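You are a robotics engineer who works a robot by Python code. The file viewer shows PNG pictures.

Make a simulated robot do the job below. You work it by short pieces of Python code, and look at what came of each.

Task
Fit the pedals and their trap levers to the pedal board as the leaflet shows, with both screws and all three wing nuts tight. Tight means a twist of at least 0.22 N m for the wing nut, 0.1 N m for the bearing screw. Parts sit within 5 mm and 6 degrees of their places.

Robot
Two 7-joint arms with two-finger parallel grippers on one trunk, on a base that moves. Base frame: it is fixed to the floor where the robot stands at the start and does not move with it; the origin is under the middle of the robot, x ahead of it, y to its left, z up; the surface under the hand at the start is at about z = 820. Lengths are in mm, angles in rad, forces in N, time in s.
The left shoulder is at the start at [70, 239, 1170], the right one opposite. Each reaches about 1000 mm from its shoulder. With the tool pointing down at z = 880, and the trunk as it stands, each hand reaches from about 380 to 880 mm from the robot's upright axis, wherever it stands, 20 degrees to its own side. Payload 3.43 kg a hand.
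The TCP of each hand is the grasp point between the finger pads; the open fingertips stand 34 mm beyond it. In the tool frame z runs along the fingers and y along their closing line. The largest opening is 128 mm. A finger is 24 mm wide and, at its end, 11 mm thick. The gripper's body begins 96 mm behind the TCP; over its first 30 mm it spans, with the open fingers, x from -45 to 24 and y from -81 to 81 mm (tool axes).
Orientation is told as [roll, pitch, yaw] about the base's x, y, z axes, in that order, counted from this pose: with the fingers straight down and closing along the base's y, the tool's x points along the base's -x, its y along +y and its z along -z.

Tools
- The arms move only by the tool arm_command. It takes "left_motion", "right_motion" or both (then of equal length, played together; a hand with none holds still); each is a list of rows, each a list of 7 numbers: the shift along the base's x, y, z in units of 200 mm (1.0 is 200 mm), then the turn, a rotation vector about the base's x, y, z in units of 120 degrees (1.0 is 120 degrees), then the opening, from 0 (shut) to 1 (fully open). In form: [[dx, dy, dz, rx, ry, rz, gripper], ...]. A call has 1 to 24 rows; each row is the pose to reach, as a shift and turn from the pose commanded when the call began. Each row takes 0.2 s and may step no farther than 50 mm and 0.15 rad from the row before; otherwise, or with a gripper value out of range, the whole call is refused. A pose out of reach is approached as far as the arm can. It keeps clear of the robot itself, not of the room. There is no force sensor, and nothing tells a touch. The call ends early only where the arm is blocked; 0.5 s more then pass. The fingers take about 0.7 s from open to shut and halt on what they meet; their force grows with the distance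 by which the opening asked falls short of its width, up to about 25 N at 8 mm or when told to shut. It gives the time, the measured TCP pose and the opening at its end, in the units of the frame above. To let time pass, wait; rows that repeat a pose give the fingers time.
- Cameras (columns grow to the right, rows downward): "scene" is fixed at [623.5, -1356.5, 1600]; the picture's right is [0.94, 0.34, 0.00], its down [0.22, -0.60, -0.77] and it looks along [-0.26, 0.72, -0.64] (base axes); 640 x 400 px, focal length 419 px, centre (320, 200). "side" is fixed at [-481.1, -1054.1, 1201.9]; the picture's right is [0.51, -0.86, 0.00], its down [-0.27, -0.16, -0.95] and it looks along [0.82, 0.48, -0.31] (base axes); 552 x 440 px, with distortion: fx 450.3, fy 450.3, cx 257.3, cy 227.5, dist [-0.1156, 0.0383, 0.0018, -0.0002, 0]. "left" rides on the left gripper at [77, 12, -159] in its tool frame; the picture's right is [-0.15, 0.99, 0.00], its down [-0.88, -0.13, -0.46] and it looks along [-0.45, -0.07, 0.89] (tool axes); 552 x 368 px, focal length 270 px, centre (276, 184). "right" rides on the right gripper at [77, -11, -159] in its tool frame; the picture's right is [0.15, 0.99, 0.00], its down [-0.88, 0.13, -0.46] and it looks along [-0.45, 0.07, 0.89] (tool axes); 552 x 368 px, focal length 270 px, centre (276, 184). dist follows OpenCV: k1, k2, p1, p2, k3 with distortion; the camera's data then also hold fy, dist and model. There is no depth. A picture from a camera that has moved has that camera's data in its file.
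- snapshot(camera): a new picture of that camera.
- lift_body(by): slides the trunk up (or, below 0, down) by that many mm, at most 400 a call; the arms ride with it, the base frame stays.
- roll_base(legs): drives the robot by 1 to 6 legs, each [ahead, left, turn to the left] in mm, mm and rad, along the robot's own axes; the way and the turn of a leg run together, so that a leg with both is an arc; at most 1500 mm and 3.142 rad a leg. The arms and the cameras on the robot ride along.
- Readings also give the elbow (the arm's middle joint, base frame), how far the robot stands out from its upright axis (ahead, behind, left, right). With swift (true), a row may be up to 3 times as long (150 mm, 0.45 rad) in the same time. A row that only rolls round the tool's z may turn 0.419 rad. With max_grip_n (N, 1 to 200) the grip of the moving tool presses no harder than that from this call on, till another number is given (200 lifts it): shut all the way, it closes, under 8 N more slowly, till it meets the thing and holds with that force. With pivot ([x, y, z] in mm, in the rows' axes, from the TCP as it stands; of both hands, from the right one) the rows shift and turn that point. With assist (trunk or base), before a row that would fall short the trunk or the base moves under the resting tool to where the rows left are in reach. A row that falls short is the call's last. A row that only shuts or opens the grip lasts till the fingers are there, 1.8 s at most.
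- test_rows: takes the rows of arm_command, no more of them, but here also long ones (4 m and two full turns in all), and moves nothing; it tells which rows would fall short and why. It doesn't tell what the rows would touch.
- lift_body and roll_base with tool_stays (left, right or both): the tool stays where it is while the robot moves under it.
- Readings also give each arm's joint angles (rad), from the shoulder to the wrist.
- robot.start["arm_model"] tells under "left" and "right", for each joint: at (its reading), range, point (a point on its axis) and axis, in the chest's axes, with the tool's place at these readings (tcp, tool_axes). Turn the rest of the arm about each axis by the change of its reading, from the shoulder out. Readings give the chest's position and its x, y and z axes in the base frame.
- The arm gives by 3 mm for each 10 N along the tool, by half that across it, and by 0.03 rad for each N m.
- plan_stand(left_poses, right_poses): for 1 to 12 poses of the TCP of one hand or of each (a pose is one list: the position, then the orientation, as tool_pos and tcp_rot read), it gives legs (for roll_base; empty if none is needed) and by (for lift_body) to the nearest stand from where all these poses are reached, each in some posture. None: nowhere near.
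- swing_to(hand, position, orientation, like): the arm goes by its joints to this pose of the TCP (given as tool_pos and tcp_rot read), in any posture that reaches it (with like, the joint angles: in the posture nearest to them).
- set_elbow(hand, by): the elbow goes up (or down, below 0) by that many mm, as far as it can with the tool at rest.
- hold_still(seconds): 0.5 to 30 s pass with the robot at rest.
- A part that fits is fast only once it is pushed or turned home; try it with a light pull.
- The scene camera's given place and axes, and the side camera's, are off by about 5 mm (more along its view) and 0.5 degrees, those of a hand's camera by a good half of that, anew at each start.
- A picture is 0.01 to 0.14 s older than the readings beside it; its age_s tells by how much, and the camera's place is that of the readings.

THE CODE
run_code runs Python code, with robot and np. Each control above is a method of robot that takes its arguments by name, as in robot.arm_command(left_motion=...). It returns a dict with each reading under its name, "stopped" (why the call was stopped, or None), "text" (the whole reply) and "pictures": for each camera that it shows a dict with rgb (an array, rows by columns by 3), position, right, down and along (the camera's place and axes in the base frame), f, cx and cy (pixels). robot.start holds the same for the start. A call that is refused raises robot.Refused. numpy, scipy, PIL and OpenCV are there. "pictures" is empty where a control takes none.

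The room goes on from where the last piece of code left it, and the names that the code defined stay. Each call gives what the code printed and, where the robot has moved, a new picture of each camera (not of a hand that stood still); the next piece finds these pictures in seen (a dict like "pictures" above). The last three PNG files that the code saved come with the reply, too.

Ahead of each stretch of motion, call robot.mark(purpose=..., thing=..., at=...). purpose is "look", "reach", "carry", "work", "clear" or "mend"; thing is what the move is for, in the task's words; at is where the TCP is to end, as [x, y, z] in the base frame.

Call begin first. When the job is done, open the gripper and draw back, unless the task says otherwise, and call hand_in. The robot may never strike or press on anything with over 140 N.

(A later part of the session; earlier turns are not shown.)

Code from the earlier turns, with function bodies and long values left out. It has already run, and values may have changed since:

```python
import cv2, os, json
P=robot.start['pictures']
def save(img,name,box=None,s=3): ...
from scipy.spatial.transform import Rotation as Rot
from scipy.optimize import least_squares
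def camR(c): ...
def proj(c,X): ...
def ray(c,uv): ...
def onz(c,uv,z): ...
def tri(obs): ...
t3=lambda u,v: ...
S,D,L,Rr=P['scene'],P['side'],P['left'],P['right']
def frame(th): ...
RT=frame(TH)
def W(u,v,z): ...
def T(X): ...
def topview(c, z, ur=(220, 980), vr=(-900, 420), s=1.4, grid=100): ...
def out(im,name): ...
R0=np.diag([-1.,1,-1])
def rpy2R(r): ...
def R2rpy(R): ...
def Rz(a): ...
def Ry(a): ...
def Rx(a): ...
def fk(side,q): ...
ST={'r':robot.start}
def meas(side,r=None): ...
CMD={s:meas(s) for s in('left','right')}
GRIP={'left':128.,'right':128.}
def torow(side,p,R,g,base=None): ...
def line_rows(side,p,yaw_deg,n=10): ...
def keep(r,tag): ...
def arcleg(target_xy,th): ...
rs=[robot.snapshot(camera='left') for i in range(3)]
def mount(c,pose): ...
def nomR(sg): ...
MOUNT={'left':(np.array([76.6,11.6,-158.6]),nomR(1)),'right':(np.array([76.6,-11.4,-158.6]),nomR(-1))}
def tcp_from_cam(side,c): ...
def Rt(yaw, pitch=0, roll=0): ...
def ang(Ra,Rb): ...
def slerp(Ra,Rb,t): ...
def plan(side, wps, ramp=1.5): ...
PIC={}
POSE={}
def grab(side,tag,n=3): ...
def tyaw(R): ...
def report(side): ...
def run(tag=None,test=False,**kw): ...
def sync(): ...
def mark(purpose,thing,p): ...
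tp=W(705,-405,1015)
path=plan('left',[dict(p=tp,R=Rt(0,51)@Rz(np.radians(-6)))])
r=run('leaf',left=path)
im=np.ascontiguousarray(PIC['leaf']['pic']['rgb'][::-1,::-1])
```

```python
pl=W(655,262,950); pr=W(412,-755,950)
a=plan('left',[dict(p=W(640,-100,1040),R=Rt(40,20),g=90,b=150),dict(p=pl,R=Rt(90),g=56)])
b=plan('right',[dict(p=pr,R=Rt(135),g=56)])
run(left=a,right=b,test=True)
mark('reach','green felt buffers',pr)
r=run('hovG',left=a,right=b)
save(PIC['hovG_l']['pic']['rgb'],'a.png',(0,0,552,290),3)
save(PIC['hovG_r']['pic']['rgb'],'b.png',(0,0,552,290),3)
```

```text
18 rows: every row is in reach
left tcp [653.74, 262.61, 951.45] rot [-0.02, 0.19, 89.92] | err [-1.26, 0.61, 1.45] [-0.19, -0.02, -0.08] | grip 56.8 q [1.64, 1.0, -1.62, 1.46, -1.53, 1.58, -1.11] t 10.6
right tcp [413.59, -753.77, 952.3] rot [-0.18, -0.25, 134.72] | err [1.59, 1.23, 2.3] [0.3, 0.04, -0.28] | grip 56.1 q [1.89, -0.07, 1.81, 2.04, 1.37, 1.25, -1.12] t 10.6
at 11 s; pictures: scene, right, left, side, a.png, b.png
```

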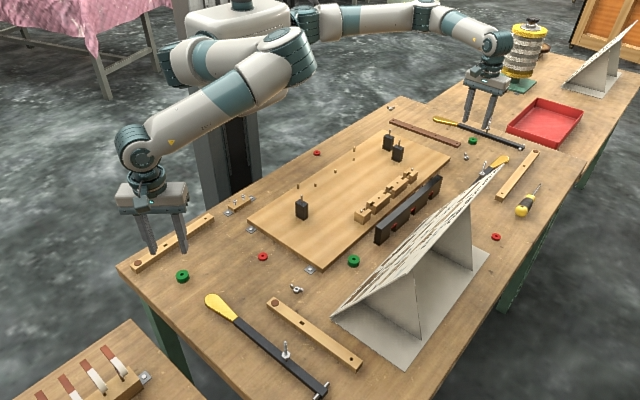

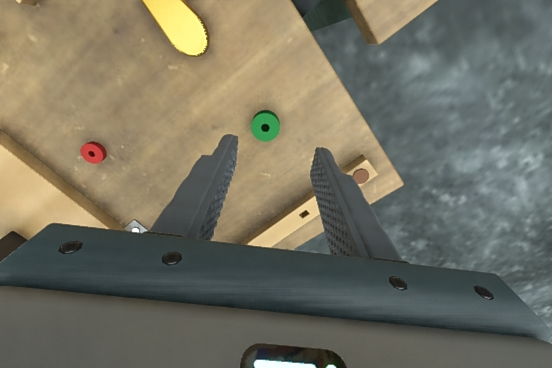

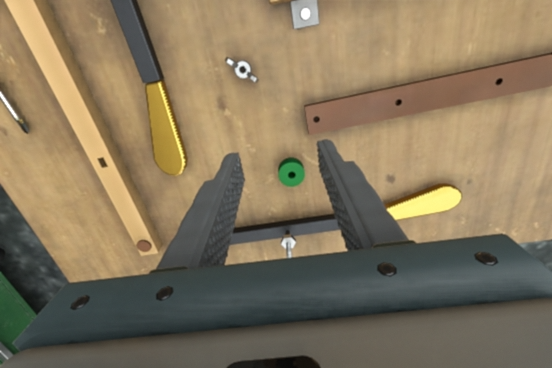

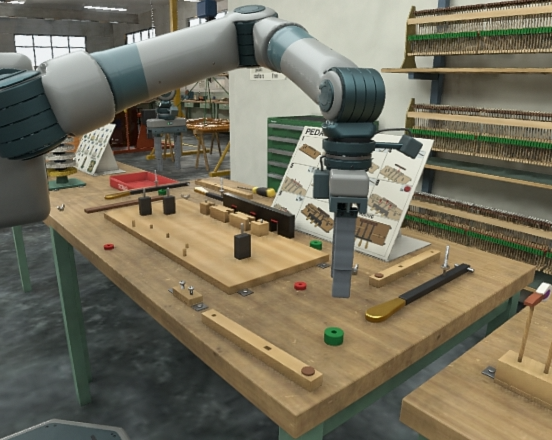

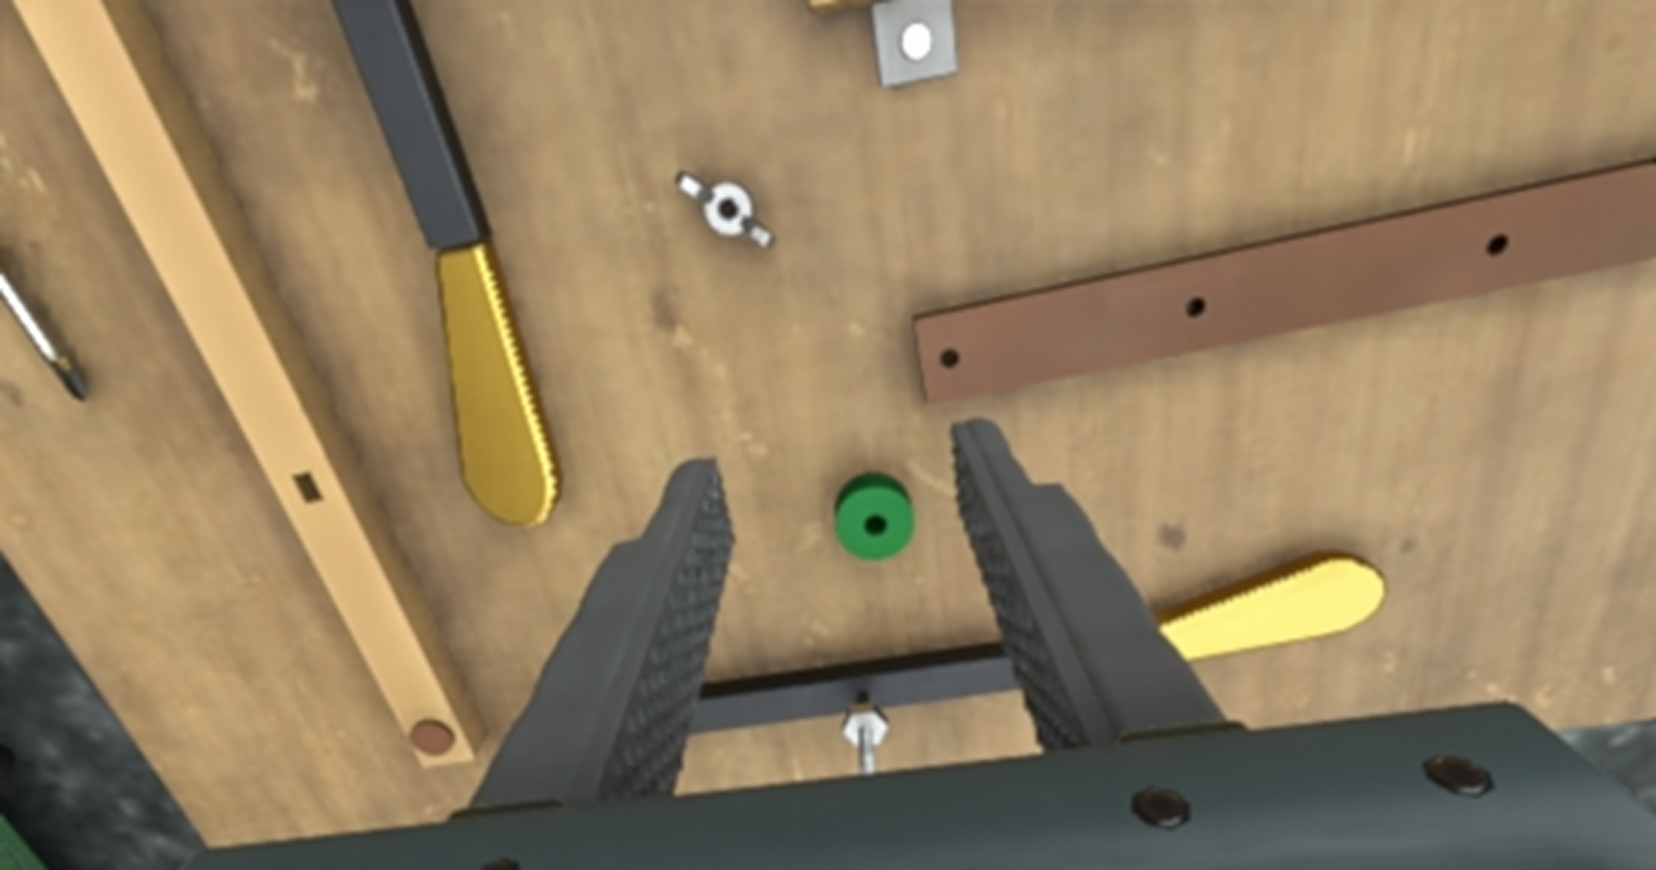

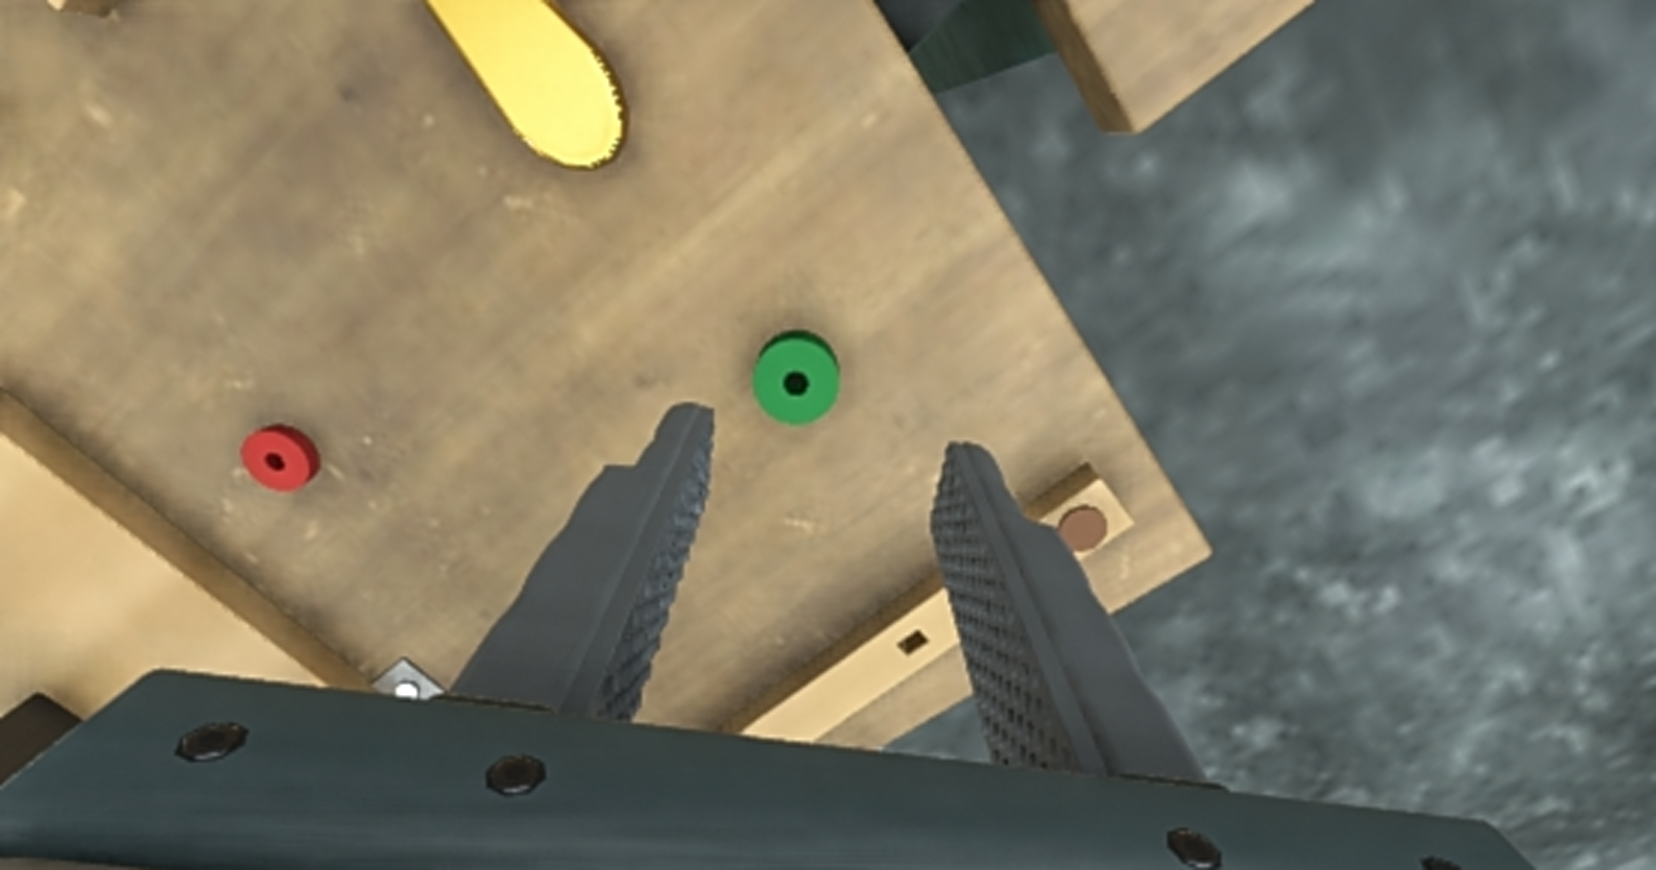

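```python
PIC['scene']=dict(cam='scene',pic=S); PIC['side']=dict(cam='side',pic=D)
OBS={}  # (tag,name)->(uv,sigma)
def lum(tag): 
    e=PIC[tag]
    if 'lum' not in e: e['lum']=e['pic']['rgb'].astype('f')@np.array([.35,.45,.2],'f')
    return e['lum']
def blob(tag,uv,sign=-1,r=3.5):
    I=lum(tag); uv=np.array(uv,float)
    for it in range(3):
        k=6; n=int(np.ceil((r+1.5)*k)); g=np.arange(-n,n+1)/k
        X,Y=np.meshgrid(g,g); rr=np.hypot(X,Y)
        V=cv2.remap(I,(X+uv[0]-.5).astype('f'),(Y+uv[1]-.5).astype('f'),cv2.INTER_CUBIC,borderMode=cv2.BORDER_REPLICATE)*sign
        bg=np.median(V[(rr>r)&(rr<r+1.2)]); pk=V[rr<r*.6].max()
        w=np.clip((V-bg)/(pk-bg+1e-6),0.35,0.65)-0.35; w[rr>r]=0
        if w.sum()<=0: break
        uv=uv+np.array([(w*X).sum(),(w*Y).sum()])/w.sum()
    return uv
def add(tag,s=3,off=(0,0),**kw):
    for nm,a in kw.items():
        uv=np.array([(a[0]+.5)/s+off[0],(a[1]+.5)/s+off[1]]); sg=0.5
        if len(a)>2:
            u2=blob(tag,uv,np.sign(a[2]),abs(a[2]))
            if np.linalg.norm(u2-uv)<1.2: uv=u2; sg=0.2 if a[2]<0 else 0.35
            else: print('blob off',tag,nm,u2-uv)
        OBS[tag,nm]=(uv,sg)
add('start_l',cap0=(891,517,-3),cap1=(922,393,-3),cap2=(962,223,-3.5),cap3=(1004,48,-3.5),G3=(961,582,-3.5),bBL=(748,481,3.5),bFL=(821,106,4.5),cBL=(721,528),cFL=(810,33),shL=(211,396,-3),shR=(25,357,-3),N2=(782,583),Ar=(571,756,-2.5),pinLF=(530,184),pinLB=(446,303),cpL=(363,431))
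add('stand_l',cFR=(195,93),cBR=(407,569),cBL=(1466,408),bFR=(212,160,4.5),bBR=(377,521),bBL=(1482,350),R2=(218,359,-3),N1=(290,568),N2=(1524,447),shR=(825,472,-3),shL=(991,446,-3),Bs=(249,680,-3.5),Bp=(183,586),Ar=(1581,664,-3),pinR=(404,308),pinLB=(1312,243),pinLF=(1414,77),pegR=(665,105),pegM=(855,69),pegL=(1051,31),dowR=(561,47),cpR=(683,497))
add('hovG_l',bBL=(916,41,7.5),N2=(728,208,-4.5),cap0=(949,358,-4.5),cap1=(1196,307,-4.5),cap2=(1497,244,-5),G3=(875,524,-5),As=(308,487,-6),Ap=(432,737))
add('start_r',Cr=(670,219,-4),Cs=(420,92,-5.5),G1=(307,268,-4.5),R2=(555,541,-3),R1=(1322,592,-3),bFR=(691,446,4),bBR=(561,694),hb1=(772,301,4.5),hb2=(907,379,4.5),cFR=(732,421),cap3=(1591,857,-2.5),N1=(456,679),pinR=(792,708),pegR=(1016,652),pegM=(1129,708),dowR=(990,590))
add('hovG_r',G1=(795,383,-6),R2=(274,461,-4.5),Cs=(912,642,-6),Cp=(1082,528),bFR=(406,690),tFR=(1212,553))
add('stand_r',s=1,Cs=(284.5,216.5,-3),Cp=(245,214.5),Cr=(348.5,219.5,-2))
add('scene',G1=(547,822,-2.5),G2=(1061,776,-2.2),G3=(1418,417),R1=(950,457),R2=(788,767,-2),R3=(1489,708,-2),bFR=(752,687),bBR=(930,807),Cs=(496,736,-3),Cr=(616,655,-2),Cp=(412,789),Bp=(825,908),Bs=(906,968,-3.5),Br=(1054,1077,-3),Ap=(1606,454),As=(1572,497,-2),Ar=(1506,581,-2),cFR=(742,657),cBR=(968,806),cBL=(1352,470),tFR=(348,800),N1=(889,866),hb1=(683,637),hb2=(757,595),pinR=(905,588))
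add('side',G1=(1002,996,-3),G2=(947,727),R2=(901,853),R1=(326,737),bFR=(736,874),bBR=(971,795),Cr=(641,946,-3),Cs=(801,1044,-4),Cp=(924,1111),Bp=(1136,825),Bs=(1202,799,-3),Br=(1297,756),cFR=(690,865),cBR=(987,763),cFL=(313,643),tFR=(888,1250),hb1=(599,916),pinR=(727,670))
CAL={k:np.zeros(6) for k in('left','right','scene','side')}; DP={}; PT={}
def corrected(c,d):
    R=camR(c); R2=Rot.from_rotvec(d[3:]).as_matrix()@R
    o=dict(c); o['position']=c['position']+R.T@d[:3]; o['right'],o['down'],o['along']=R2; return o
def cam(tag,own=True):
    e=PIC[tag]; return corrected(e['pic'],CAL[e['cam']]+(DP.get(tag,0) if own else 0))
from scipy.sparse import lil_matrix
EXTRA=[]
def BA(sp=0.3,sr=0.0008,verbose=1):
    from collections import Counter
    cnt=Counter(n for t,n in OBS); names=[n for n in cnt if cnt[n]>1]
    ob=[(t,n,*OBS[t,n]) for t,n in OBS if n in names]
    tags=sorted({o[0] for o in ob}); ht=[t for t in tags if PIC[t]['cam'] in('left','right')]
    for n in names:
        if n not in PT: PT[n]=tri([(cam(t),uv) for t,m,uv,s in ob if m==n])[0]
    cs=list(CAL); sc=np.array([1,1,1,.003,.003,.003])
    x0=np.r_[np.concatenate([CAL[k]/sc for k in cs]),np.concatenate([DP.get(t,np.zeros(6))/sc for t in ht]),np.concatenate([PT[n] for n in names])]
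    o1=24;o2=24+6*len(ht); ni={n:i for i,n in enumerate(names)}
    by={t:[o for o in ob if o[0]==t] for t in tags}
    A={t:(np.array([ni[o[1]] for o in by[t]]),np.array([o[2] for o in by[t]]),np.array([o[3] for o in by[t]])[:,None]) for t in tags}
    pri=np.array([[2.8]*3+[.005]*3]*2+[[7]*3+[.009]*3]*2).ravel()/np.tile(sc,4); pp=np.tile(np.array([sp]*3+[sr]*3)/sc,len(ht))
    def f(x):
        X=x[o2:].reshape(-1,3); res=[]
        for t in tags:
            k=cs.index(PIC[t]['cam']); d=x[6*k:6*k+6].copy()
            if t in ht: j=o1+6*ht.index(t); d+=x[j:j+6]
            i,uv,s=A[t]; e=((proj(corrected(PIC[t]['pic'],d*sc),X[i])-uv)/s).ravel()
            res.append(np.sign(e)*np.sqrt(2*4*(np.sqrt(1+e*e/4)-1)))
        ex=[g({n:X[ni[n]] for n in names},{k:x[6*i:6*i+6]*sc for i,k in enumerate(cs)}) for g in EXTRA]
        return np.concatenate(res+[x[:24]/pri,x[o1:o2]/pp]+ex)
    r=least_squares(f,x0,method='lm'); x=r.x
    for i,k in enumerate(cs): CAL[k]=x[6*i:6*i+6]*sc
    for i,t in enumerate(ht): DP[t]=x[o1+6*i:o1+6*i+6]*sc
    for n in names: PT[n]=x[o2+3*ni[n]:o2+3*ni[n]+3]
    sd=np.sqrt(np.diag(np.linalg.inv(r.jac.T@r.jac)))
    print('cost',round(2*r.cost,1),'dof',len(r.fun)-len(x))
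    for i,k in enumerate(cs): print(k,np.round(CAL[k][:3],2).tolist(),np.round(np.degrees(CAL[k][3:]),2).tolist(),'sd',np.round(sd[6*i:6*i+3],2).tolist(),np.round(np.degrees(sd[6*i+3:6*i+6]*.003),2).tolist())
    if verbose:
        for t in ht: print(' ',t,np.round(DP[t][:3],2).tolist(),np.round(np.degrees(DP[t][3:]),2).tolist())
        print('; '.join(f"{n} {np.round(T(PT[n]),1).tolist()}" for n in sorted(names)))
    for t,n,uv,s in ob:
        e=proj(cam(t),PT[n])[0]-uv
        if np.linalg.norm(e)>3*s: print('  big',t,n,e)
BA()
```

```text
blob off stand_r Cr [-0.4  1.4]
cost 2089.5 dof 104
left [0.08, -0.22, 1.45] [-0.14, 0.39, 0.04] sd [1.11, 1.52, 1.82] [0.17, 0.11, 0.08]
right [0.72, 3.12, 1.05] [0.23, -0.03, 0.14] sd [0.96, 1.53, 1.74] [0.16, 0.12, 0.09]
scene [-0.16, -4.25, -5.78] [-0.68, -0.57, 0.99] sd [2.48, 4.05, 1.83] [0.19, 0.11, 0.12]
side [1.27, 0.25, 3.07] [-0.62, 0.17, 0.14] sd [1.45, 2.74, 1.78] [0.15, 0.09, 0.16]
  hovG_l [-0.03, -0.06, 0.01] [-0.01, 0.0, -0.0]
  hovG_r [-0.02, 0.02, 0.07] [-0.0, 0.0, 0.03]
  stand_l [-0.21, -0.02, -0.01] [-0.02, 0.07, -0.01]
  stand_r [0.09, 0.24, -0.04] [0.05, -0.02, -0.0]
  start_l [0.24, 0.08, 0.02] [0.02, -0.06, 0.01]
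  start_r [-0.05, -0.23, -0.03] [-0.05, 0.02, -0.02]
Ap [838.0, 378.3, 846.2]; Ar [807.6, 154.7, 867.7]; As [842.2, 266.5, 844.1]; Bp [641.8, -653.8, 844.2]; Br [849.9, -644.6, 842.9]; Bs [720.2, -650.1, 841.7]; Cp [313.0, -795.9, 842.3]; Cr [297.8, -587.5, 840.2]; Cs [307.2, -717.3, 840.1]; G1 [418.2, -743.8, 839.0]; G2 [686.8, -429.5, 840.5]; G3 [645.4, 313.3, 837.7]; N1 [643.5, -588.1, 832.9]; N2 [678.9, 200.5, 825.3]; R1 [287.2, -122.3, 831.3]; R2 [508.1, -569.7, 831.3]; bBL [613.7, 163.7, 823.2]; bBR [622.1, -520.6, 828.0]; bFR [409.0, -523.4, 827.9]; cBL [643.4, 152.0, 837.2]; cBR [652.5, -506.4, 841.2]; cFL [370.5, 148.4, 835.2]; cFR [379.9, -510.6, 837.1]; cap0 [612.7, 257.9, 831.2]; cap1 [530.5, 253.1, 831.4]; cap2 [435.8, 247.9, 830.6]; cap3 [353.8, 243.1, 832.2]; dowR [390.1, -319.7, 849.7]; hb1 [309.1, -521.9, 827.7]; hb2 [308.6, -432.3, 824.2]; pegM [419.6, -181.8, 846.9]; pegR [420.9, -276.5, 847.8]; pinLB [521.8, 10.3, 912.9]; pinLF [461.4, 44.7, 912.3]; pinR [487.5, -404.8, 917.0]; shL [614.3, -131.6, 869.1]; shR [615.4, -226.7, 870.1]; tFR [259.3, -832.5, 819.5]
  big start_l Ar [35.   0.2]
  big stand_l Ar [-42.3   0.2]
  big scene G3 [0.9 1.2]
  big scene Ar [ -0.3 -23.1]
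  big scene cBL [0.5 1.7]
at 11 s; pictures: none, as the robot has not moved
```

```python
OBS['stand_l','As']=OBS.pop(('stand_l','Ar')); OBS.pop(('stand_r','Cr')); PT.pop('Ar')
BA()
```

```text
cost 52.3 dof 102
left [-0.8, -0.72, 0.67] [-0.01, 0.24, -0.01] sd [0.88, 1.5, 1.79] [0.15, 0.09, 0.06]
right [0.96, 2.57, 1.44] [0.2, -0.03, 0.07] sd [0.97, 1.53, 1.74] [0.16, 0.13, 0.09]
scene [3.3, -0.63, -8.94] [-0.75, -0.48, 0.71] sd [2.42, 3.9, 1.74] [0.18, 0.11, 0.11]
side [0.22, -0.77, 0.75] [-0.47, 0.07, 0.02] sd [1.43, 2.71, 1.75] [0.14, 0.09, 0.16]
  hovG_l [0.04, -0.01, 0.06] [-0.0, -0.01, -0.01]
  hovG_r [0.02, -0.03, 0.08] [-0.01, -0.0, 0.01]
  stand_l [-0.01, -0.14, -0.07] [-0.03, 0.01, -0.0]
  stand_r [0.04, 0.12, -0.02] [0.03, -0.01, 0.0]
  start_l [-0.04, 0.14, 0.03] [0.03, 0.0, 0.01]
  start_r [-0.05, -0.06, -0.04] [-0.01, 0.01, -0.01]
Ap [842.2, 382.4, 840.8]; Ar [852.9, 77.7, 839.1]; As [845.9, 268.0, 839.2]; Bp [643.1, -654.4, 841.7]; Br [852.2, -645.8, 839.8]; Bs [722.0, -650.9, 839.0]; Cp [312.5, -796.3, 840.8]; Cr [297.6, -587.3, 838.9]; Cs [306.8, -717.4, 838.6]; G1 [418.2, -744.2, 837.2]; G2 [688.8, -429.5, 837.5]; G3 [645.4, 313.0, 839.0]; N1 [644.9, -588.5, 830.4]; N2 [678.3, 200.3, 829.3]; R1 [287.6, -120.3, 829.2]; R2 [508.8, -569.6, 829.2]; bBL [613.7, 163.8, 826.0]; bBR [623.5, -520.7, 825.4]; bFR [409.3, -523.1, 825.9]; cBL [643.7, 153.0, 838.5]; cBR [654.0, -506.7, 838.6]; cFL [370.7, 148.1, 833.7]; cFR [380.2, -510.3, 835.3]; cap0 [612.7, 257.5, 833.0]; cap1 [530.7, 252.8, 833.0]; cap2 [436.2, 247.5, 832.3]; cap3 [354.1, 243.0, 832.2]; dowR [390.2, -319.0, 848.4]; hb1 [309.0, -521.5, 826.1]; hb2 [308.6, -431.7, 822.3]; pegM [419.7, -180.8, 845.7]; pegR [421.1, -275.8, 846.5]; pinLB [521.4, 10.7, 915.2]; pinLF [461.2, 45.0, 914.6]; pinR [488.1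, -404.5, 915.4]; shL [613.9, -130.6, 871.2]; shR [615.1, -225.5, 871.7]; tFR [258.5, -833.0, 818.1]
at 11 s; pictures: none, as the robot has not moved
```

```python
def toolpt(tag,x): p,R=PIC[tag]['tcp']; return p+np.array(x,float)@R.T
def tile(tag,ctr,h=16,s=12,pts=None,lines=None,label=None,gain=1):
    x0=int(round(ctr[0]))-h; y0=int(round(ctr[1]))-h
    im=np.pad(PIC[tag]['pic']['rgb'],((200,200),(200,200),(0,0)))[y0+200:y0+200+2*h,x0+200:x0+200+2*h]
    im=np.clip(im.astype('f')*gain,0,255).astype('uint8')
    im=cv2.resize(im,None,fx=s,fy=s,interpolation=cv2.INTER_CUBIC)
    f=lambda q:(int(round(((q[0]-x0)*s-.5)*16)),int(round(((q[1]-y0)*s-.5)*16)))
    st=5 if h<=24 else 10
    for k in range(int(np.ceil(x0/st))*st,x0+2*h,st):
        cv2.line(im,((k-x0)*s,0),((k-x0)*s,6),(255,255,0),1)
        if k%(2*st)==0: cv2.putText(im,str(k),((k-x0)*s-12,18),0,.4,(255,255,0),1)
    for k in range(int(np.ceil(y0/st))*st,y0+2*h,st):
        cv2.line(im,(0,(k-y0)*s),(6,(k-y0)*s),(255,255,0),1)
        if k%(2*st)==0: cv2.putText(im,str(k),(8,(k-y0)*s+4),0,.4,(255,255,0),1)
    for q in (pts if pts is not None else []): cv2.circle(im,f(q),28,(255,0,255),-1,cv2.LINE_AA,4)
    for l in (lines or []): cv2.polylines(im,[np.array([f(q) for q in l])],False,(0,255,255),1,cv2.LINE_AA,4)
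    cv2.putText(im,label or tag,(30,2*h*s-6),0,.5,(255,255,255),1)
    return im
def montage(ts,name,cols=4):
    H=max(t.shape[0] for t in ts); Wd=max(t.shape[1] for t in ts); cols=min(cols,len(ts)); rows=int(np.ceil(len(ts)/cols))
    M=np.zeros((rows*(H+4),cols*(Wd+4),3),'uint8')
    for i,t in enumerate(ts): M[(i//cols)*(H+4):(i//cols)*(H+4)+t.shape[0],(i%cols)*(Wd+4):(i%cols)*(Wd+4)+t.shape[1]]=t
    out(M,name)
ts=[]
for tag in('stand_l','hovG_l','start_r','hovG_r'):
    w=PIC[tag]['grip']/2
    for sg in(-1,1):
        q=proj(cam(tag,False),toolpt(tag,[[12,sg*w,34],[-12,sg*w,34]])); print(tag,sg,np.round(q,2).tolist())
        ts.append(tile(tag,q.mean(0),h=22,s=10,pts=q))
montage(ts,'a.png')
```

```text
stand_l -1 [[192.14, 157.46], [200.79, 185.22]]
stand_l 1 [[362.69, 133.17], [362.83, 163.41]]
hovG_l -1 [[238.07, 150.92], [244.5, 179.33]]
hovG_l 1 [[313.66, 140.15], [316.32, 169.67]]
start_r -1 [[189.6, 127.31], [189.52, 157.92]]
start_r 1 [[360.8, 151.99], [352.04, 180.11]]
hovG_r -1 [[239.2, 134.46], [236.53, 164.34]]
hovG_r 1 [[314.2, 145.27], [307.73, 174.06]]
at 11 s; pictures: a.png
```

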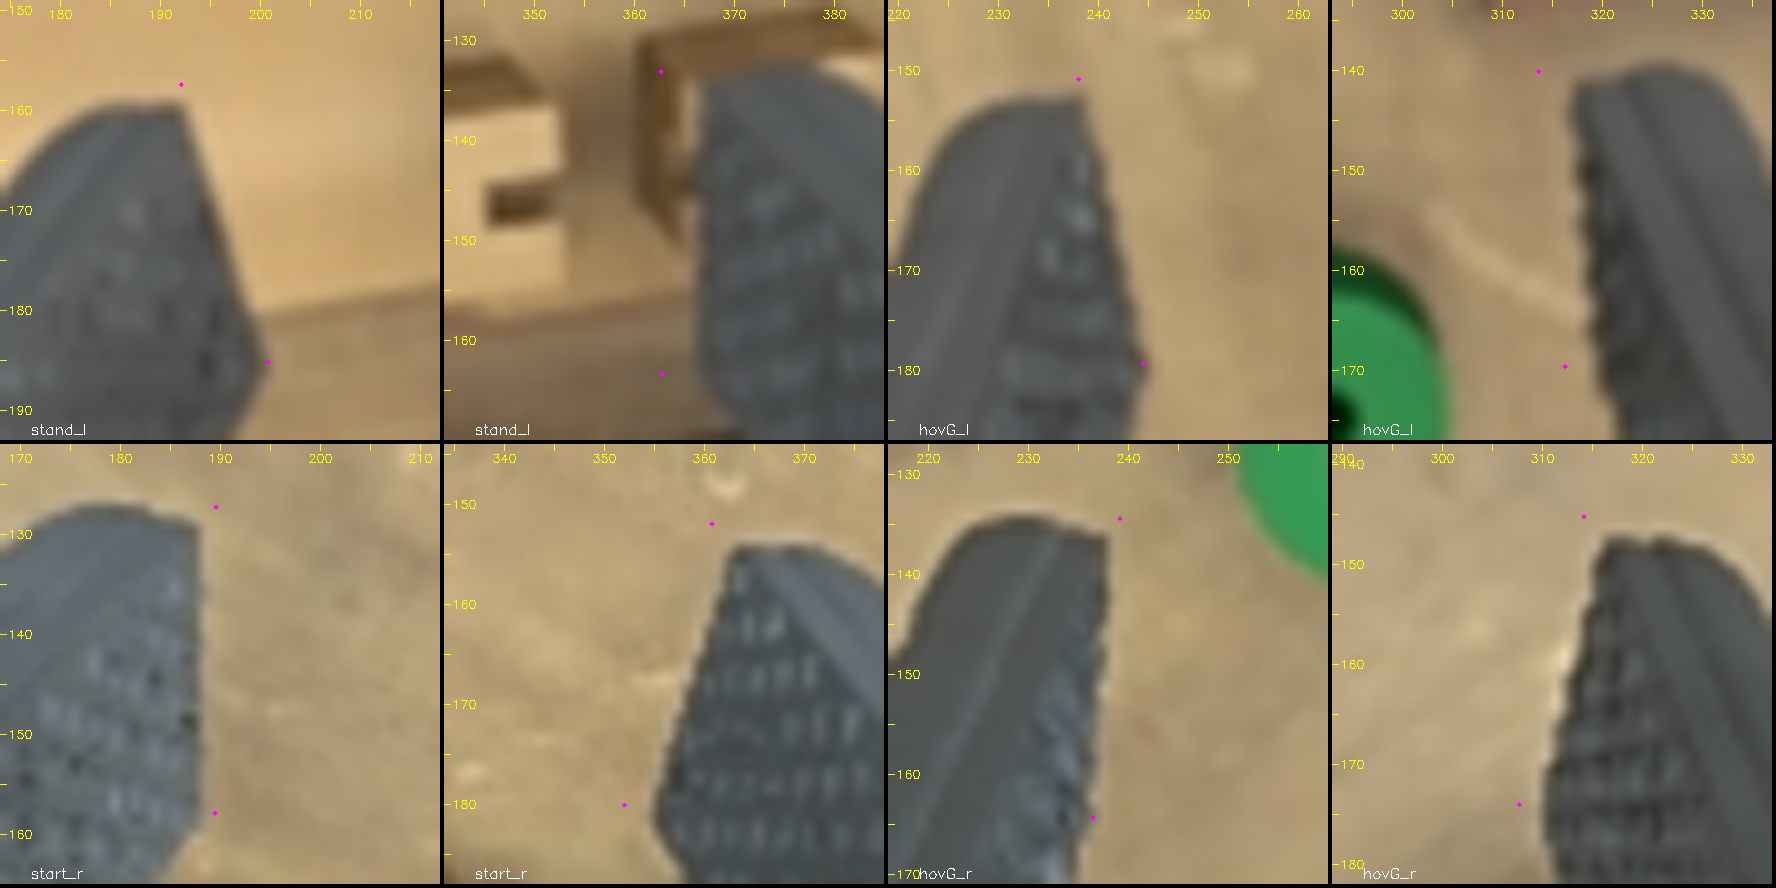

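```python
FING={'stand_l':[(192.2,159.3),(200.9,185.5),(366.2,134.3),(366.2,163.5)],'hovG_l':[(238.3,152.6),(245,180),(316.8,141.4),(319.5,170)],
'start_r':[(188,129.3),(188.2,158.3),(363,154.2),(355,182)],'hovG_r':[(238,136.3),(235.3,165),(316,147.3),(310,176)]}
def fingres(X,C):
    o=[]
    for t,uv in FING.items():
        w=(128.1 if t.startswith('st') else 56.3)/2+1.2; h=11.45
        q=proj(corrected(PIC[t]['pic'],C[PIC[t]['cam']]),toolpt(t,[[h,-w,34],[-h,-w,34],[h,w,34],[-h,w,34]]))
        o.append(((q-uv)/0.5).ravel())
    return np.concatenate(o)
LEVEL=[['G1','G2','G3'],['R1','R2','R3'],['bBL','bBR','bFR','bFL','hb1','hb2'],['cBL','cBR','cFL','cFR'],['cap0','cap1','cap2','cap3'],['Ar','As','Br','Bs','Cr','Cs'],['Ap','Bp','Cp'],['N1','N2','N3'],['pegL','pegM','pegR'],['pinLB','pinLF','pinR'],['shL','shR'],['cpL','cpR'],['dowL','dowR']]
def levres(X,C):
    o=[]
    for g in LEVEL:
        z=np.array([X[n][2] for n in g if n in X])
        if len(z)>1: o.append((z-z.mean())/0.2)
    return np.concatenate(o)
EXTRA[:]=[fingres,levres]
BA()
def circ(c,r,n=40,R=np.eye(3)):
    a=np.linspace(0,2*np.pi,n); return np.array(c)+np.stack([r*np.cos(a),r*np.sin(a),0*a],1)@R.T
ts=[]
for tag,n in(('hovG_l','G3'),('hovG_r','G1'),('side','G1'),('scene','G1')):
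    c=cam(tag); X=PT[n]
    ts.append(tile(tag,proj(c,X)[0],h=22,s=10,lines=[proj(c,circ(X,14)),proj(c,circ(X,4)),proj(c,circ(X-[0,0,15],14))]))
for tag,n in(('hovG_r','R2'),('side','R2'),('stand_l','pegM'),('side','pegR')):
    c=cam(tag); X=PT[n]; a,h=(11,7) if n[0]=='R' else (3,10)
    ts.append(tile(tag,proj(c,X)[0],h=22,s=10,lines=[proj(c,circ(X,a)),proj(c,circ(X,3.3)),proj(c,circ(X-[0,0,h],a))]))
montage(ts,'a.png')
```

```text
cost 93.1 dof 170
left [-2.33, -1.59, 1.39] [0.03, 0.16, -0.04] sd [0.28, 0.33, 0.42] [0.08, 0.06, 0.05]
right [0.65, 0.82, 2.43] [0.34, -0.01, 0.1] sd [0.31, 0.37, 0.42] [0.09, 0.07, 0.06]
scene [2.3, 1.36, -8.35] [-0.79, -0.53, 0.67] sd [1.76, 2.54, 1.13] [0.12, 0.08, 0.05]
side [1.28, -0.2, 1.2] [-0.45, 0.1, -0.07] sd [1.13, 1.43, 1.39] [0.09, 0.07, 0.07]
  hovG_l [0.18, -0.03, -0.0] [-0.01, -0.03, -0.0]
  hovG_r [0.26, 0.08, 0.06] [0.01, -0.04, 0.0]
  stand_l [0.03, -0.02, 0.13] [-0.02, 0.03, -0.01]
  stand_r [0.06, 0.2, -0.03] [0.05, -0.01, 0.0]
  start_l [0.08, 0.19, 0.0] [0.04, -0.03, 0.01]
  start_r [-0.09, -0.02, 0.05] [-0.02, 0.03, -0.01]
Ap [842.6, 381.7, 840.1]; Ar [853.4, 77.3, 837.9]; As [846.7, 267.7, 838.0]; Bp [643.0, -655.1, 840.2]; Br [851.9, -646.3, 838.0]; Bs [721.9, -651.6, 837.9]; Cp [312.9, -796.6, 840.1]; Cr [297.9, -587.7, 838.0]; Cs [307.2, -717.7, 837.9]; G1 [418.4, -744.5, 836.3]; G2 [689.0, -430.2, 836.4]; G3 [646.3, 313.3, 836.4]; N1 [645.1, -589.2, 828.9]; N2 [679.0, 199.8, 828.9]; R1 [287.8, -121.3, 828.4]; R2 [508.9, -570.1, 828.4]; bBL [614.4, 163.4, 824.8]; bBR [623.5, -521.3, 824.8]; bFR [409.5, -523.6, 824.9]; cBL [644.6, 153.2, 835.8]; cBR [654.3, -507.5, 835.9]; cFL [371.1, 147.6, 835.7]; cFR [380.5, -510.5, 835.7]; cap0 [613.4, 257.3, 831.1]; cap1 [531.1, 252.6, 831.1]; cap2 [436.4, 247.2, 831.0]; cap3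 [354.2, 242.6, 831.1]; dowR [390.4, -319.8, 847.6]; hb1 [309.3, -521.9, 824.9]; hb2 [308.5, -433.2, 824.8]; pegM [419.8, -181.8, 845.5]; pegR [421.2, -276.6, 845.5]; pinLB [521.6, 10.0, 913.9]; pinLF [461.3, 44.2, 913.9]; pinR [488.2, -405.3, 913.9]; shL [614.3, -131.4, 869.3]; shR [615.6, -226.6, 869.3]; tFR [258.9, -833.1, 817.2]
at 11 s; pictures: a.png
```

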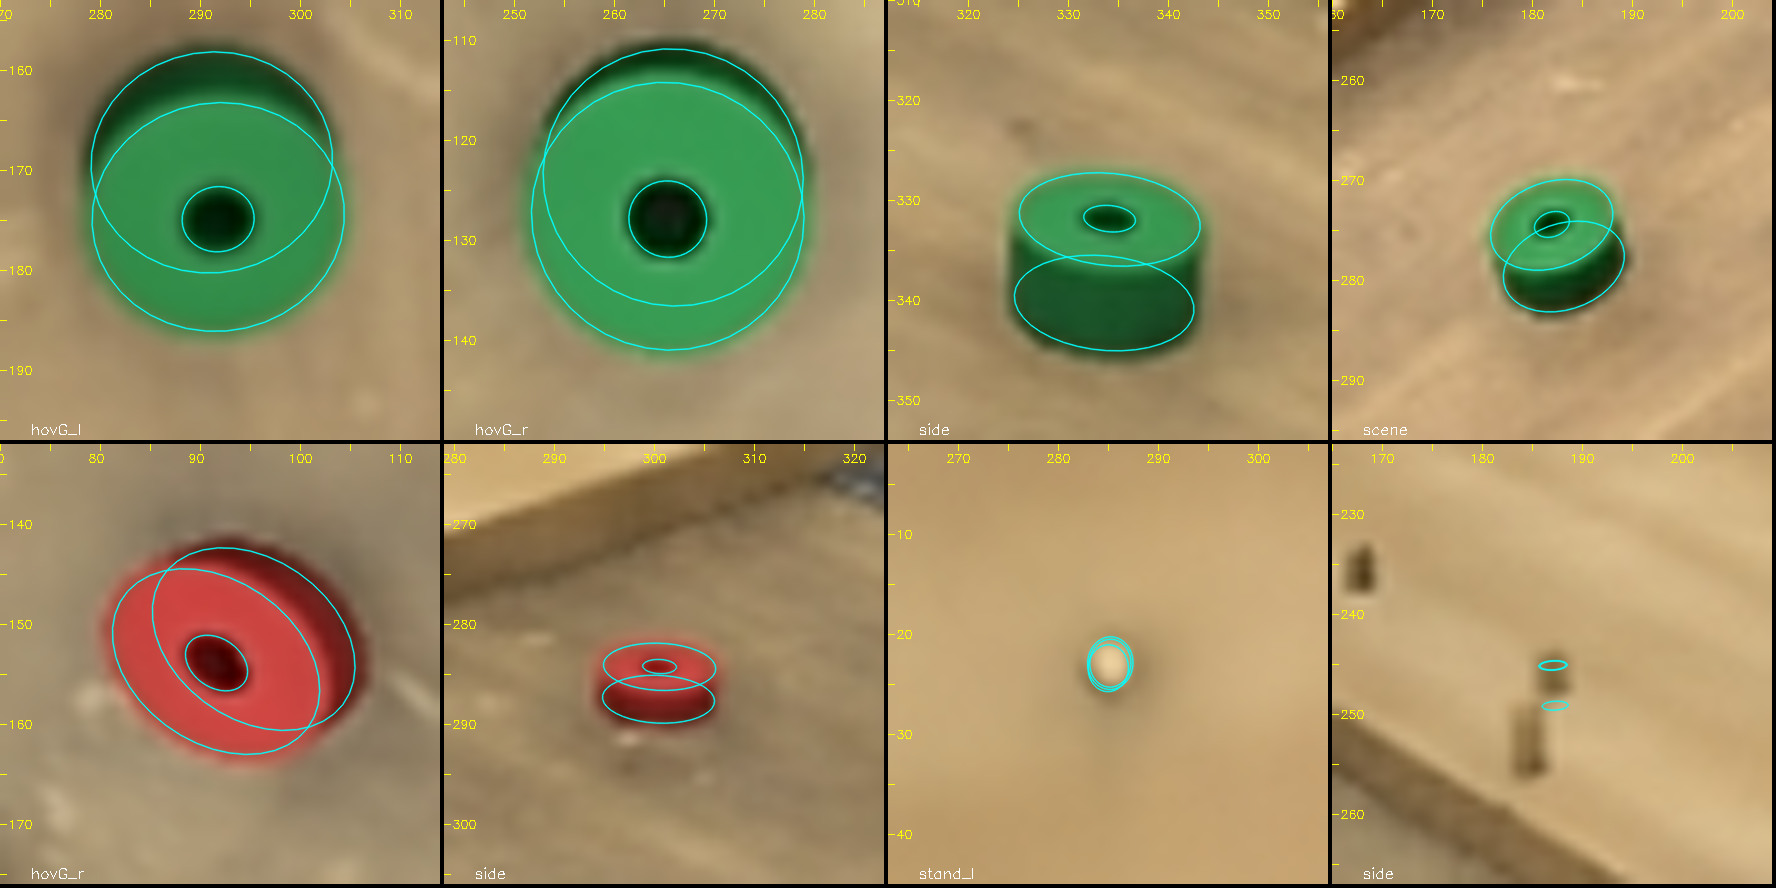

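```python
def err(side):
    p,R=POSE[side]; return p-CMD[side][0], R@CMD[side][1].T
ERR={s:err(s) for s in('left','right')}
def comp(side,wps,e=None):
    ep,eR=e or ERR[side]; o=[]
    for w in wps:
        w=dict(w)
        if 'p' in w: w['p']=np.array(w['p'])-ep
        if 'R' in w: w['R']=eR.T@w['R']
        o.append(w)
    return o
def go(side,wps,grip=None,ramp=1.5,e=None):
    path=plan(side,comp(side,wps,e),ramp) if wps else []
    if grip is not None:
        l=path[-1] if path else CMD[side]
        path.append((l[0],l[1],grip))
    return path
def upd(*sides):
    for s in sides: ERR[s]=err(s)
Z=np.array([0,0,1.])
def at(X,z): return np.array([X[0],X[1],z])
def padfront(a,b):
    n=max(len(a),len(b)); f=lambda m:m[:-1]+[m[-2]]*(n-len(m))+[m[-1]]
    return f(a),f(b)
gl=at(PT['G3'],857.5); gr=at(PT['G1'],857.5)
a=go('left',[dict(p=gl+45*Z,R=Rt(90),b=20),dict(p=gl,v=18)],grip=0)
b=go('right',[dict(p=gr+45*Z,R=Rt(135),b=20),dict(p=gr,v=18)],grip=0)
a,b=padfront(a,b)
mark('reach','green felt buffers',gr)
r=run('gripG',left=a,right=b)
montage([tile('gripG_l',(276,150),60,6),tile('gripG_r',(276,150),60,6)],'a.png')
```

```text
left tcp [647.81, 312.9, 856.73] rot [-0.02, 0.06, 89.9] | err [0.25, 0.17, 0.67] [-0.25, -0.04, -0.18] | grip 27.1 q [1.49, 1.04, -1.63, 1.37, -1.59, 1.43, -1.23] t 12.9
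right tcp [415.04, -743.67, 856.14] rot [0.28, 0.16, 135.19] | err [-1.82, 2.03, 0.93] [-0.01, 0.12, -0.09] | grip 0.0 q [1.74, -0.06, 1.95, 2.04, 1.58, 1.17, -1.18] t 12.9
at 13 s; pictures: scene, right, left, side, a.png
```

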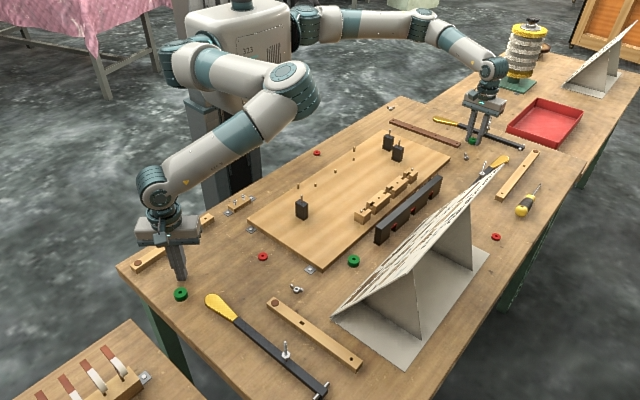

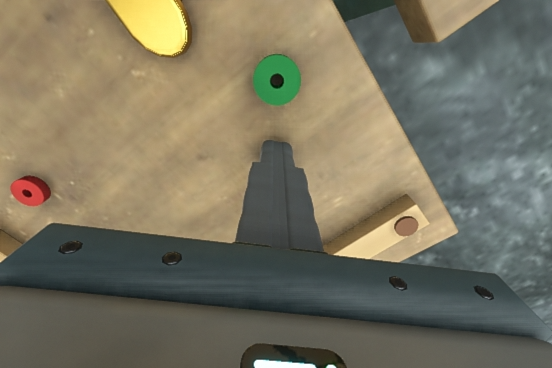

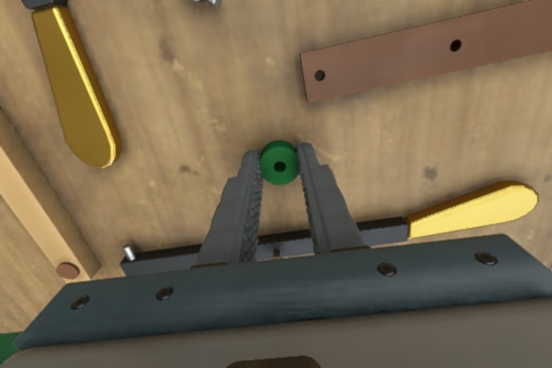

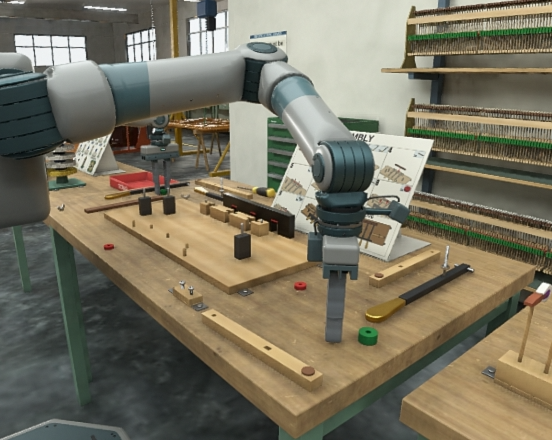

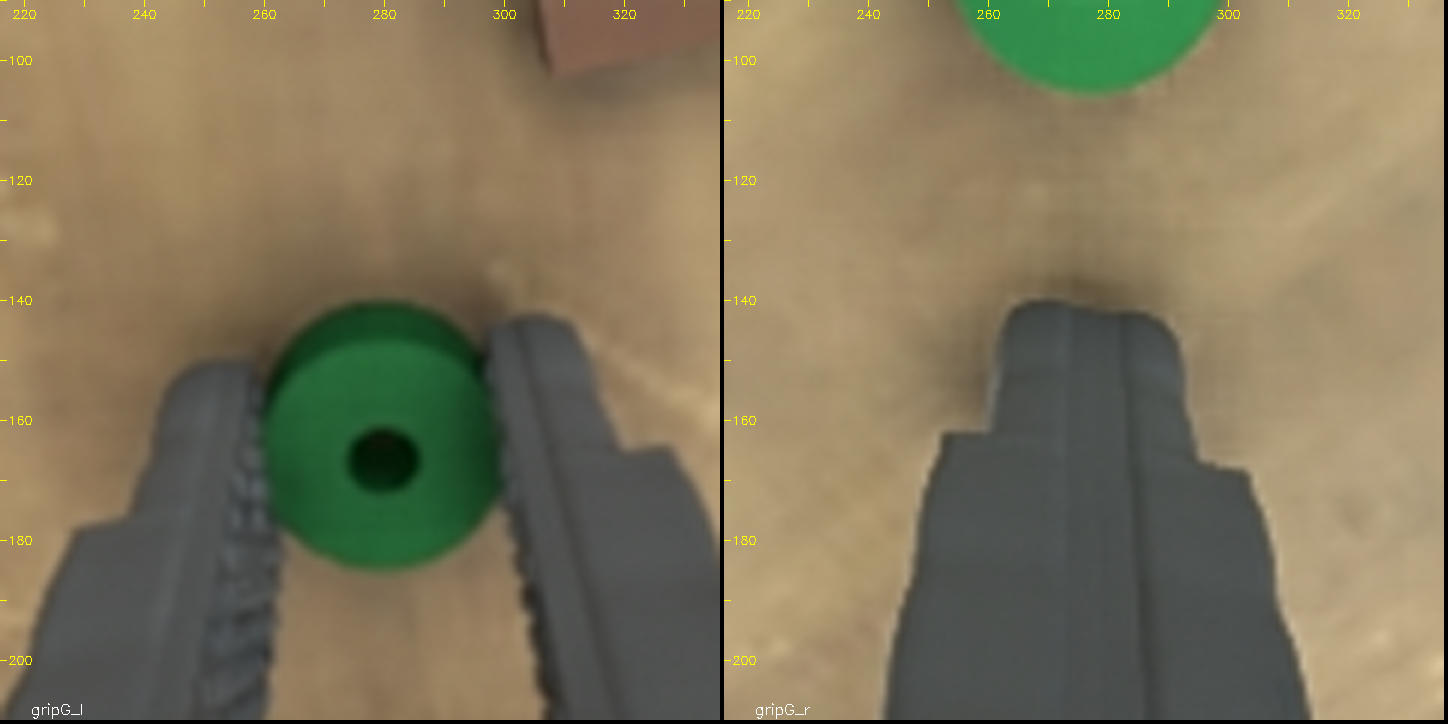

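```python
def ontool(tag,uv,z):
    c=cam(tag,False); p,R=PIC[tag]['tcp']; o=R.T@(c['position']-p); d=R.T@ray(c,uv)
    return o+d*(z-o[2])/d[2]
uv=blob('gripG_r',(277,81),-1,9); G1=onz(cam('gripG_r'),uv,836.3); print(uv,T(G1))
print('toe',T(onz(cam('gripG_r'),(175,55),832)),T(onz(cam('gripG_r'),(188,38),832)))
uv=blob('gripG_l',(279.7,166.7),-1,8); print(uv,ontool('gripG_l',uv,856.73-836.3))
print('old place in tool',PIC['gripG_r']['tcp'][1].T@(PT['G1']-PIC['gripG_r']['tcp'][0]))
add('gripG_l',s=1,cap0=(319.5,75,-6.5),cap1=(455.5,45,-7),Ap=(67,269.5))
add('gripG_r',s=1,R2=(26.5,193,-5.5),Cp=(405.5,226))
BA(verbose=0)
for t in('gripG_l','gripG_r'): print(DP[t][:3],np.degrees(DP[t][3:]))
print(r['text'])
```

```text
[277.   81.1] [ 458.8 -777.5  836.3]
toe [ 506.9 -736.3  832. ] [ 508.7 -749.   832. ]
[280.  166.7] [ 1.3  0.5 20.4]
old place in tool [ 2.9 -1.9 19.8]
cost 121.2 dof 180
left [-2.1, -1.29, 1.57] [-0.05, 0.22, -0.09] sd [0.26, 0.31, 0.4] [0.07, 0.06, 0.04]
right [0.65, 1.02, 2.3] [0.28, -0.01, 0.06] sd [0.3, 0.35, 0.41] [0.08, 0.06, 0.06]
scene [1.11, 1.24, -7.86] [-0.78, -0.56, 0.64] sd [1.71, 2.52, 1.07] [0.12, 0.08, 0.05]
side [0.61, 0.06, 1.01] [-0.44, 0.07, -0.09] sd [1.1, 1.42, 1.35] [0.09, 0.07, 0.07]
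[ 0.2  0.5 -0. ] [ 0. -0.  0.]
[-0.3 -0.3 -0.5] [-0.   0.1 -0. ]
time: 12.9
left_tool_pos: [717.1, 48.4, 857.4]
left_tcp_rot: [0.0, 0.002, 1.184]
left_grip_width: 27.1
left_joint angles: [1.489, 1.042, -1.634, 1.374, -1.587, 1.426, -1.234]
left_elbow: [440.5, 245.9, 1144.6]
right_tool_pos: [106.0, -845.4, 857.6]
right_tcp_rot: [0.003, 0.002, 1.976]
right_grip_width: 0.0
right_joint angles: [1.742, -0.059, 1.946, 2.04, 1.585, 1.168, -1.175]
right_elbow: [291.3, -597.8, 1227.0]
left joints allow a turn about the tool's z of: [1.745, -4.189]
right joints allow a turn about the tool's z of: [4.014, -1.745]
trunk travel left (down, up): [-646.0, 294.0]
robot x, y, heading: [-75.0, -183.4, -0.388]
stands out: [709.0, 299.0, 664.0, 610.0]
chest position: [-68.3, -186.4, 1165.7]
chest axes: [[0.9262, -0.3771, -0.0041], [0.3771, 0.9262, -0.0009], [0.0041, -0.0007, 1.0]]
at 13 s; pictures: none, as the robot has not moved
```

```python
upd('left','right')
PT['G1b']=G1
p0=POSE['right'][0]
mark('mend','green felt buffer',at(G1,858))
b=go('right',[dict(p=p0+8*Z,g=46,b=4,v=10),dict(p=at(G1,864),v=22,b=5),dict(p=at(G1,857.5),v=8)])
r=run('m1',right=b)
uv=blob('m1',proj(cam('m1'),G1)[0],-1,8); print(uv,proj(cam('m1'),G1)[0],ontool('m1',uv,POSE['right'][0][2]-836.3))
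montage([tile('m1',(276,150),60,6)],'a.png')
```

```text
right tcp [459.72, -779.07, 859.25] rot [0.28, -0.07, 135.24] | err [-0.88, 0.42, 2.68] [0.15, 0.29, -0.04] | grip 46.3 q [1.73, -0.01, 1.93, 1.85, 1.51, 1.18, -1.02] t 14.7
[273.7 163.1] [274.  164.3] [-0.9 -0.9 22.9]
at 15 s; pictures: scene, right, side, a.png
```

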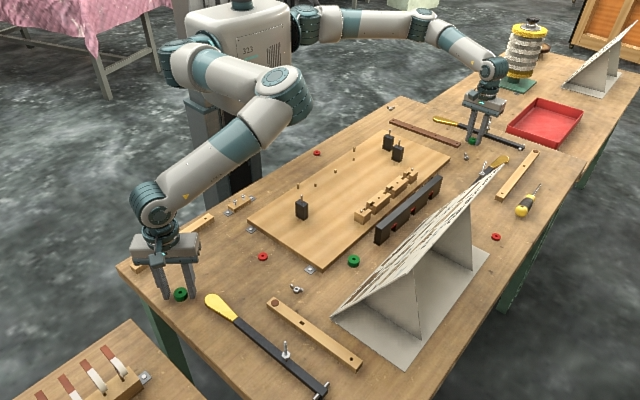

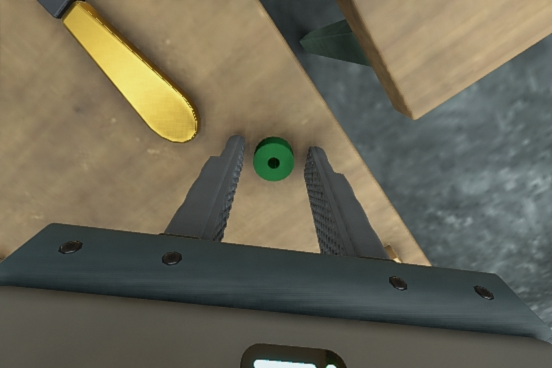

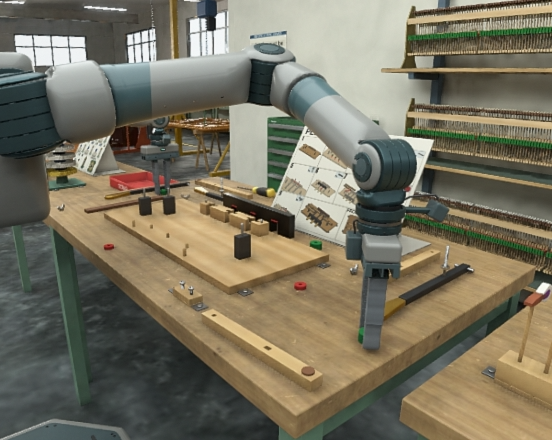

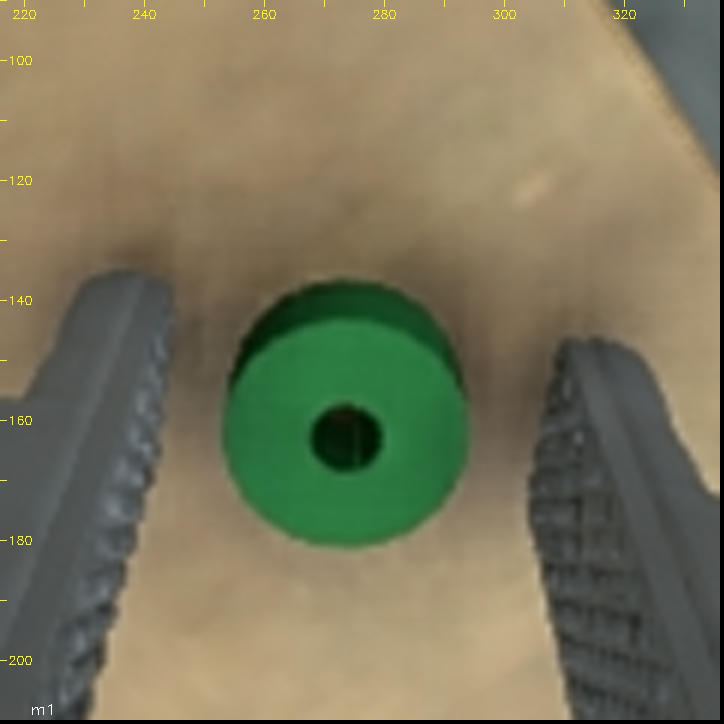

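```python
upd('right')
X=onz(cam('m1',False),uv,836.3)
mark('mend','green felt buffer',at(X,857.5))
r=run('m2',right=go('right',[dict(p=at(X,857.5))],grip=0),max_grip_n=10)
uv=blob('m2',(274,163),-1,8); print(uv,ontool('m2',uv,POSE['right'][0][2]-836.3))
montage([tile('m2',(276,150),60,6)],'a.png')
```

```text
right tcp [460.21, -777.93, 855.93] rot [0.18, 0.08, 135.19] | err [-0.32, 0.39, 1.12] [0.12, 0.12, -0.09] | grip 27.4 q [1.73, -0.01, 1.94, 1.85, 1.52, 1.18, -1.03] t 16.2
[275.2 163.3] [ 0.6  0.  19.6]
at 16 s; pictures: scene, right, side, a.png
```

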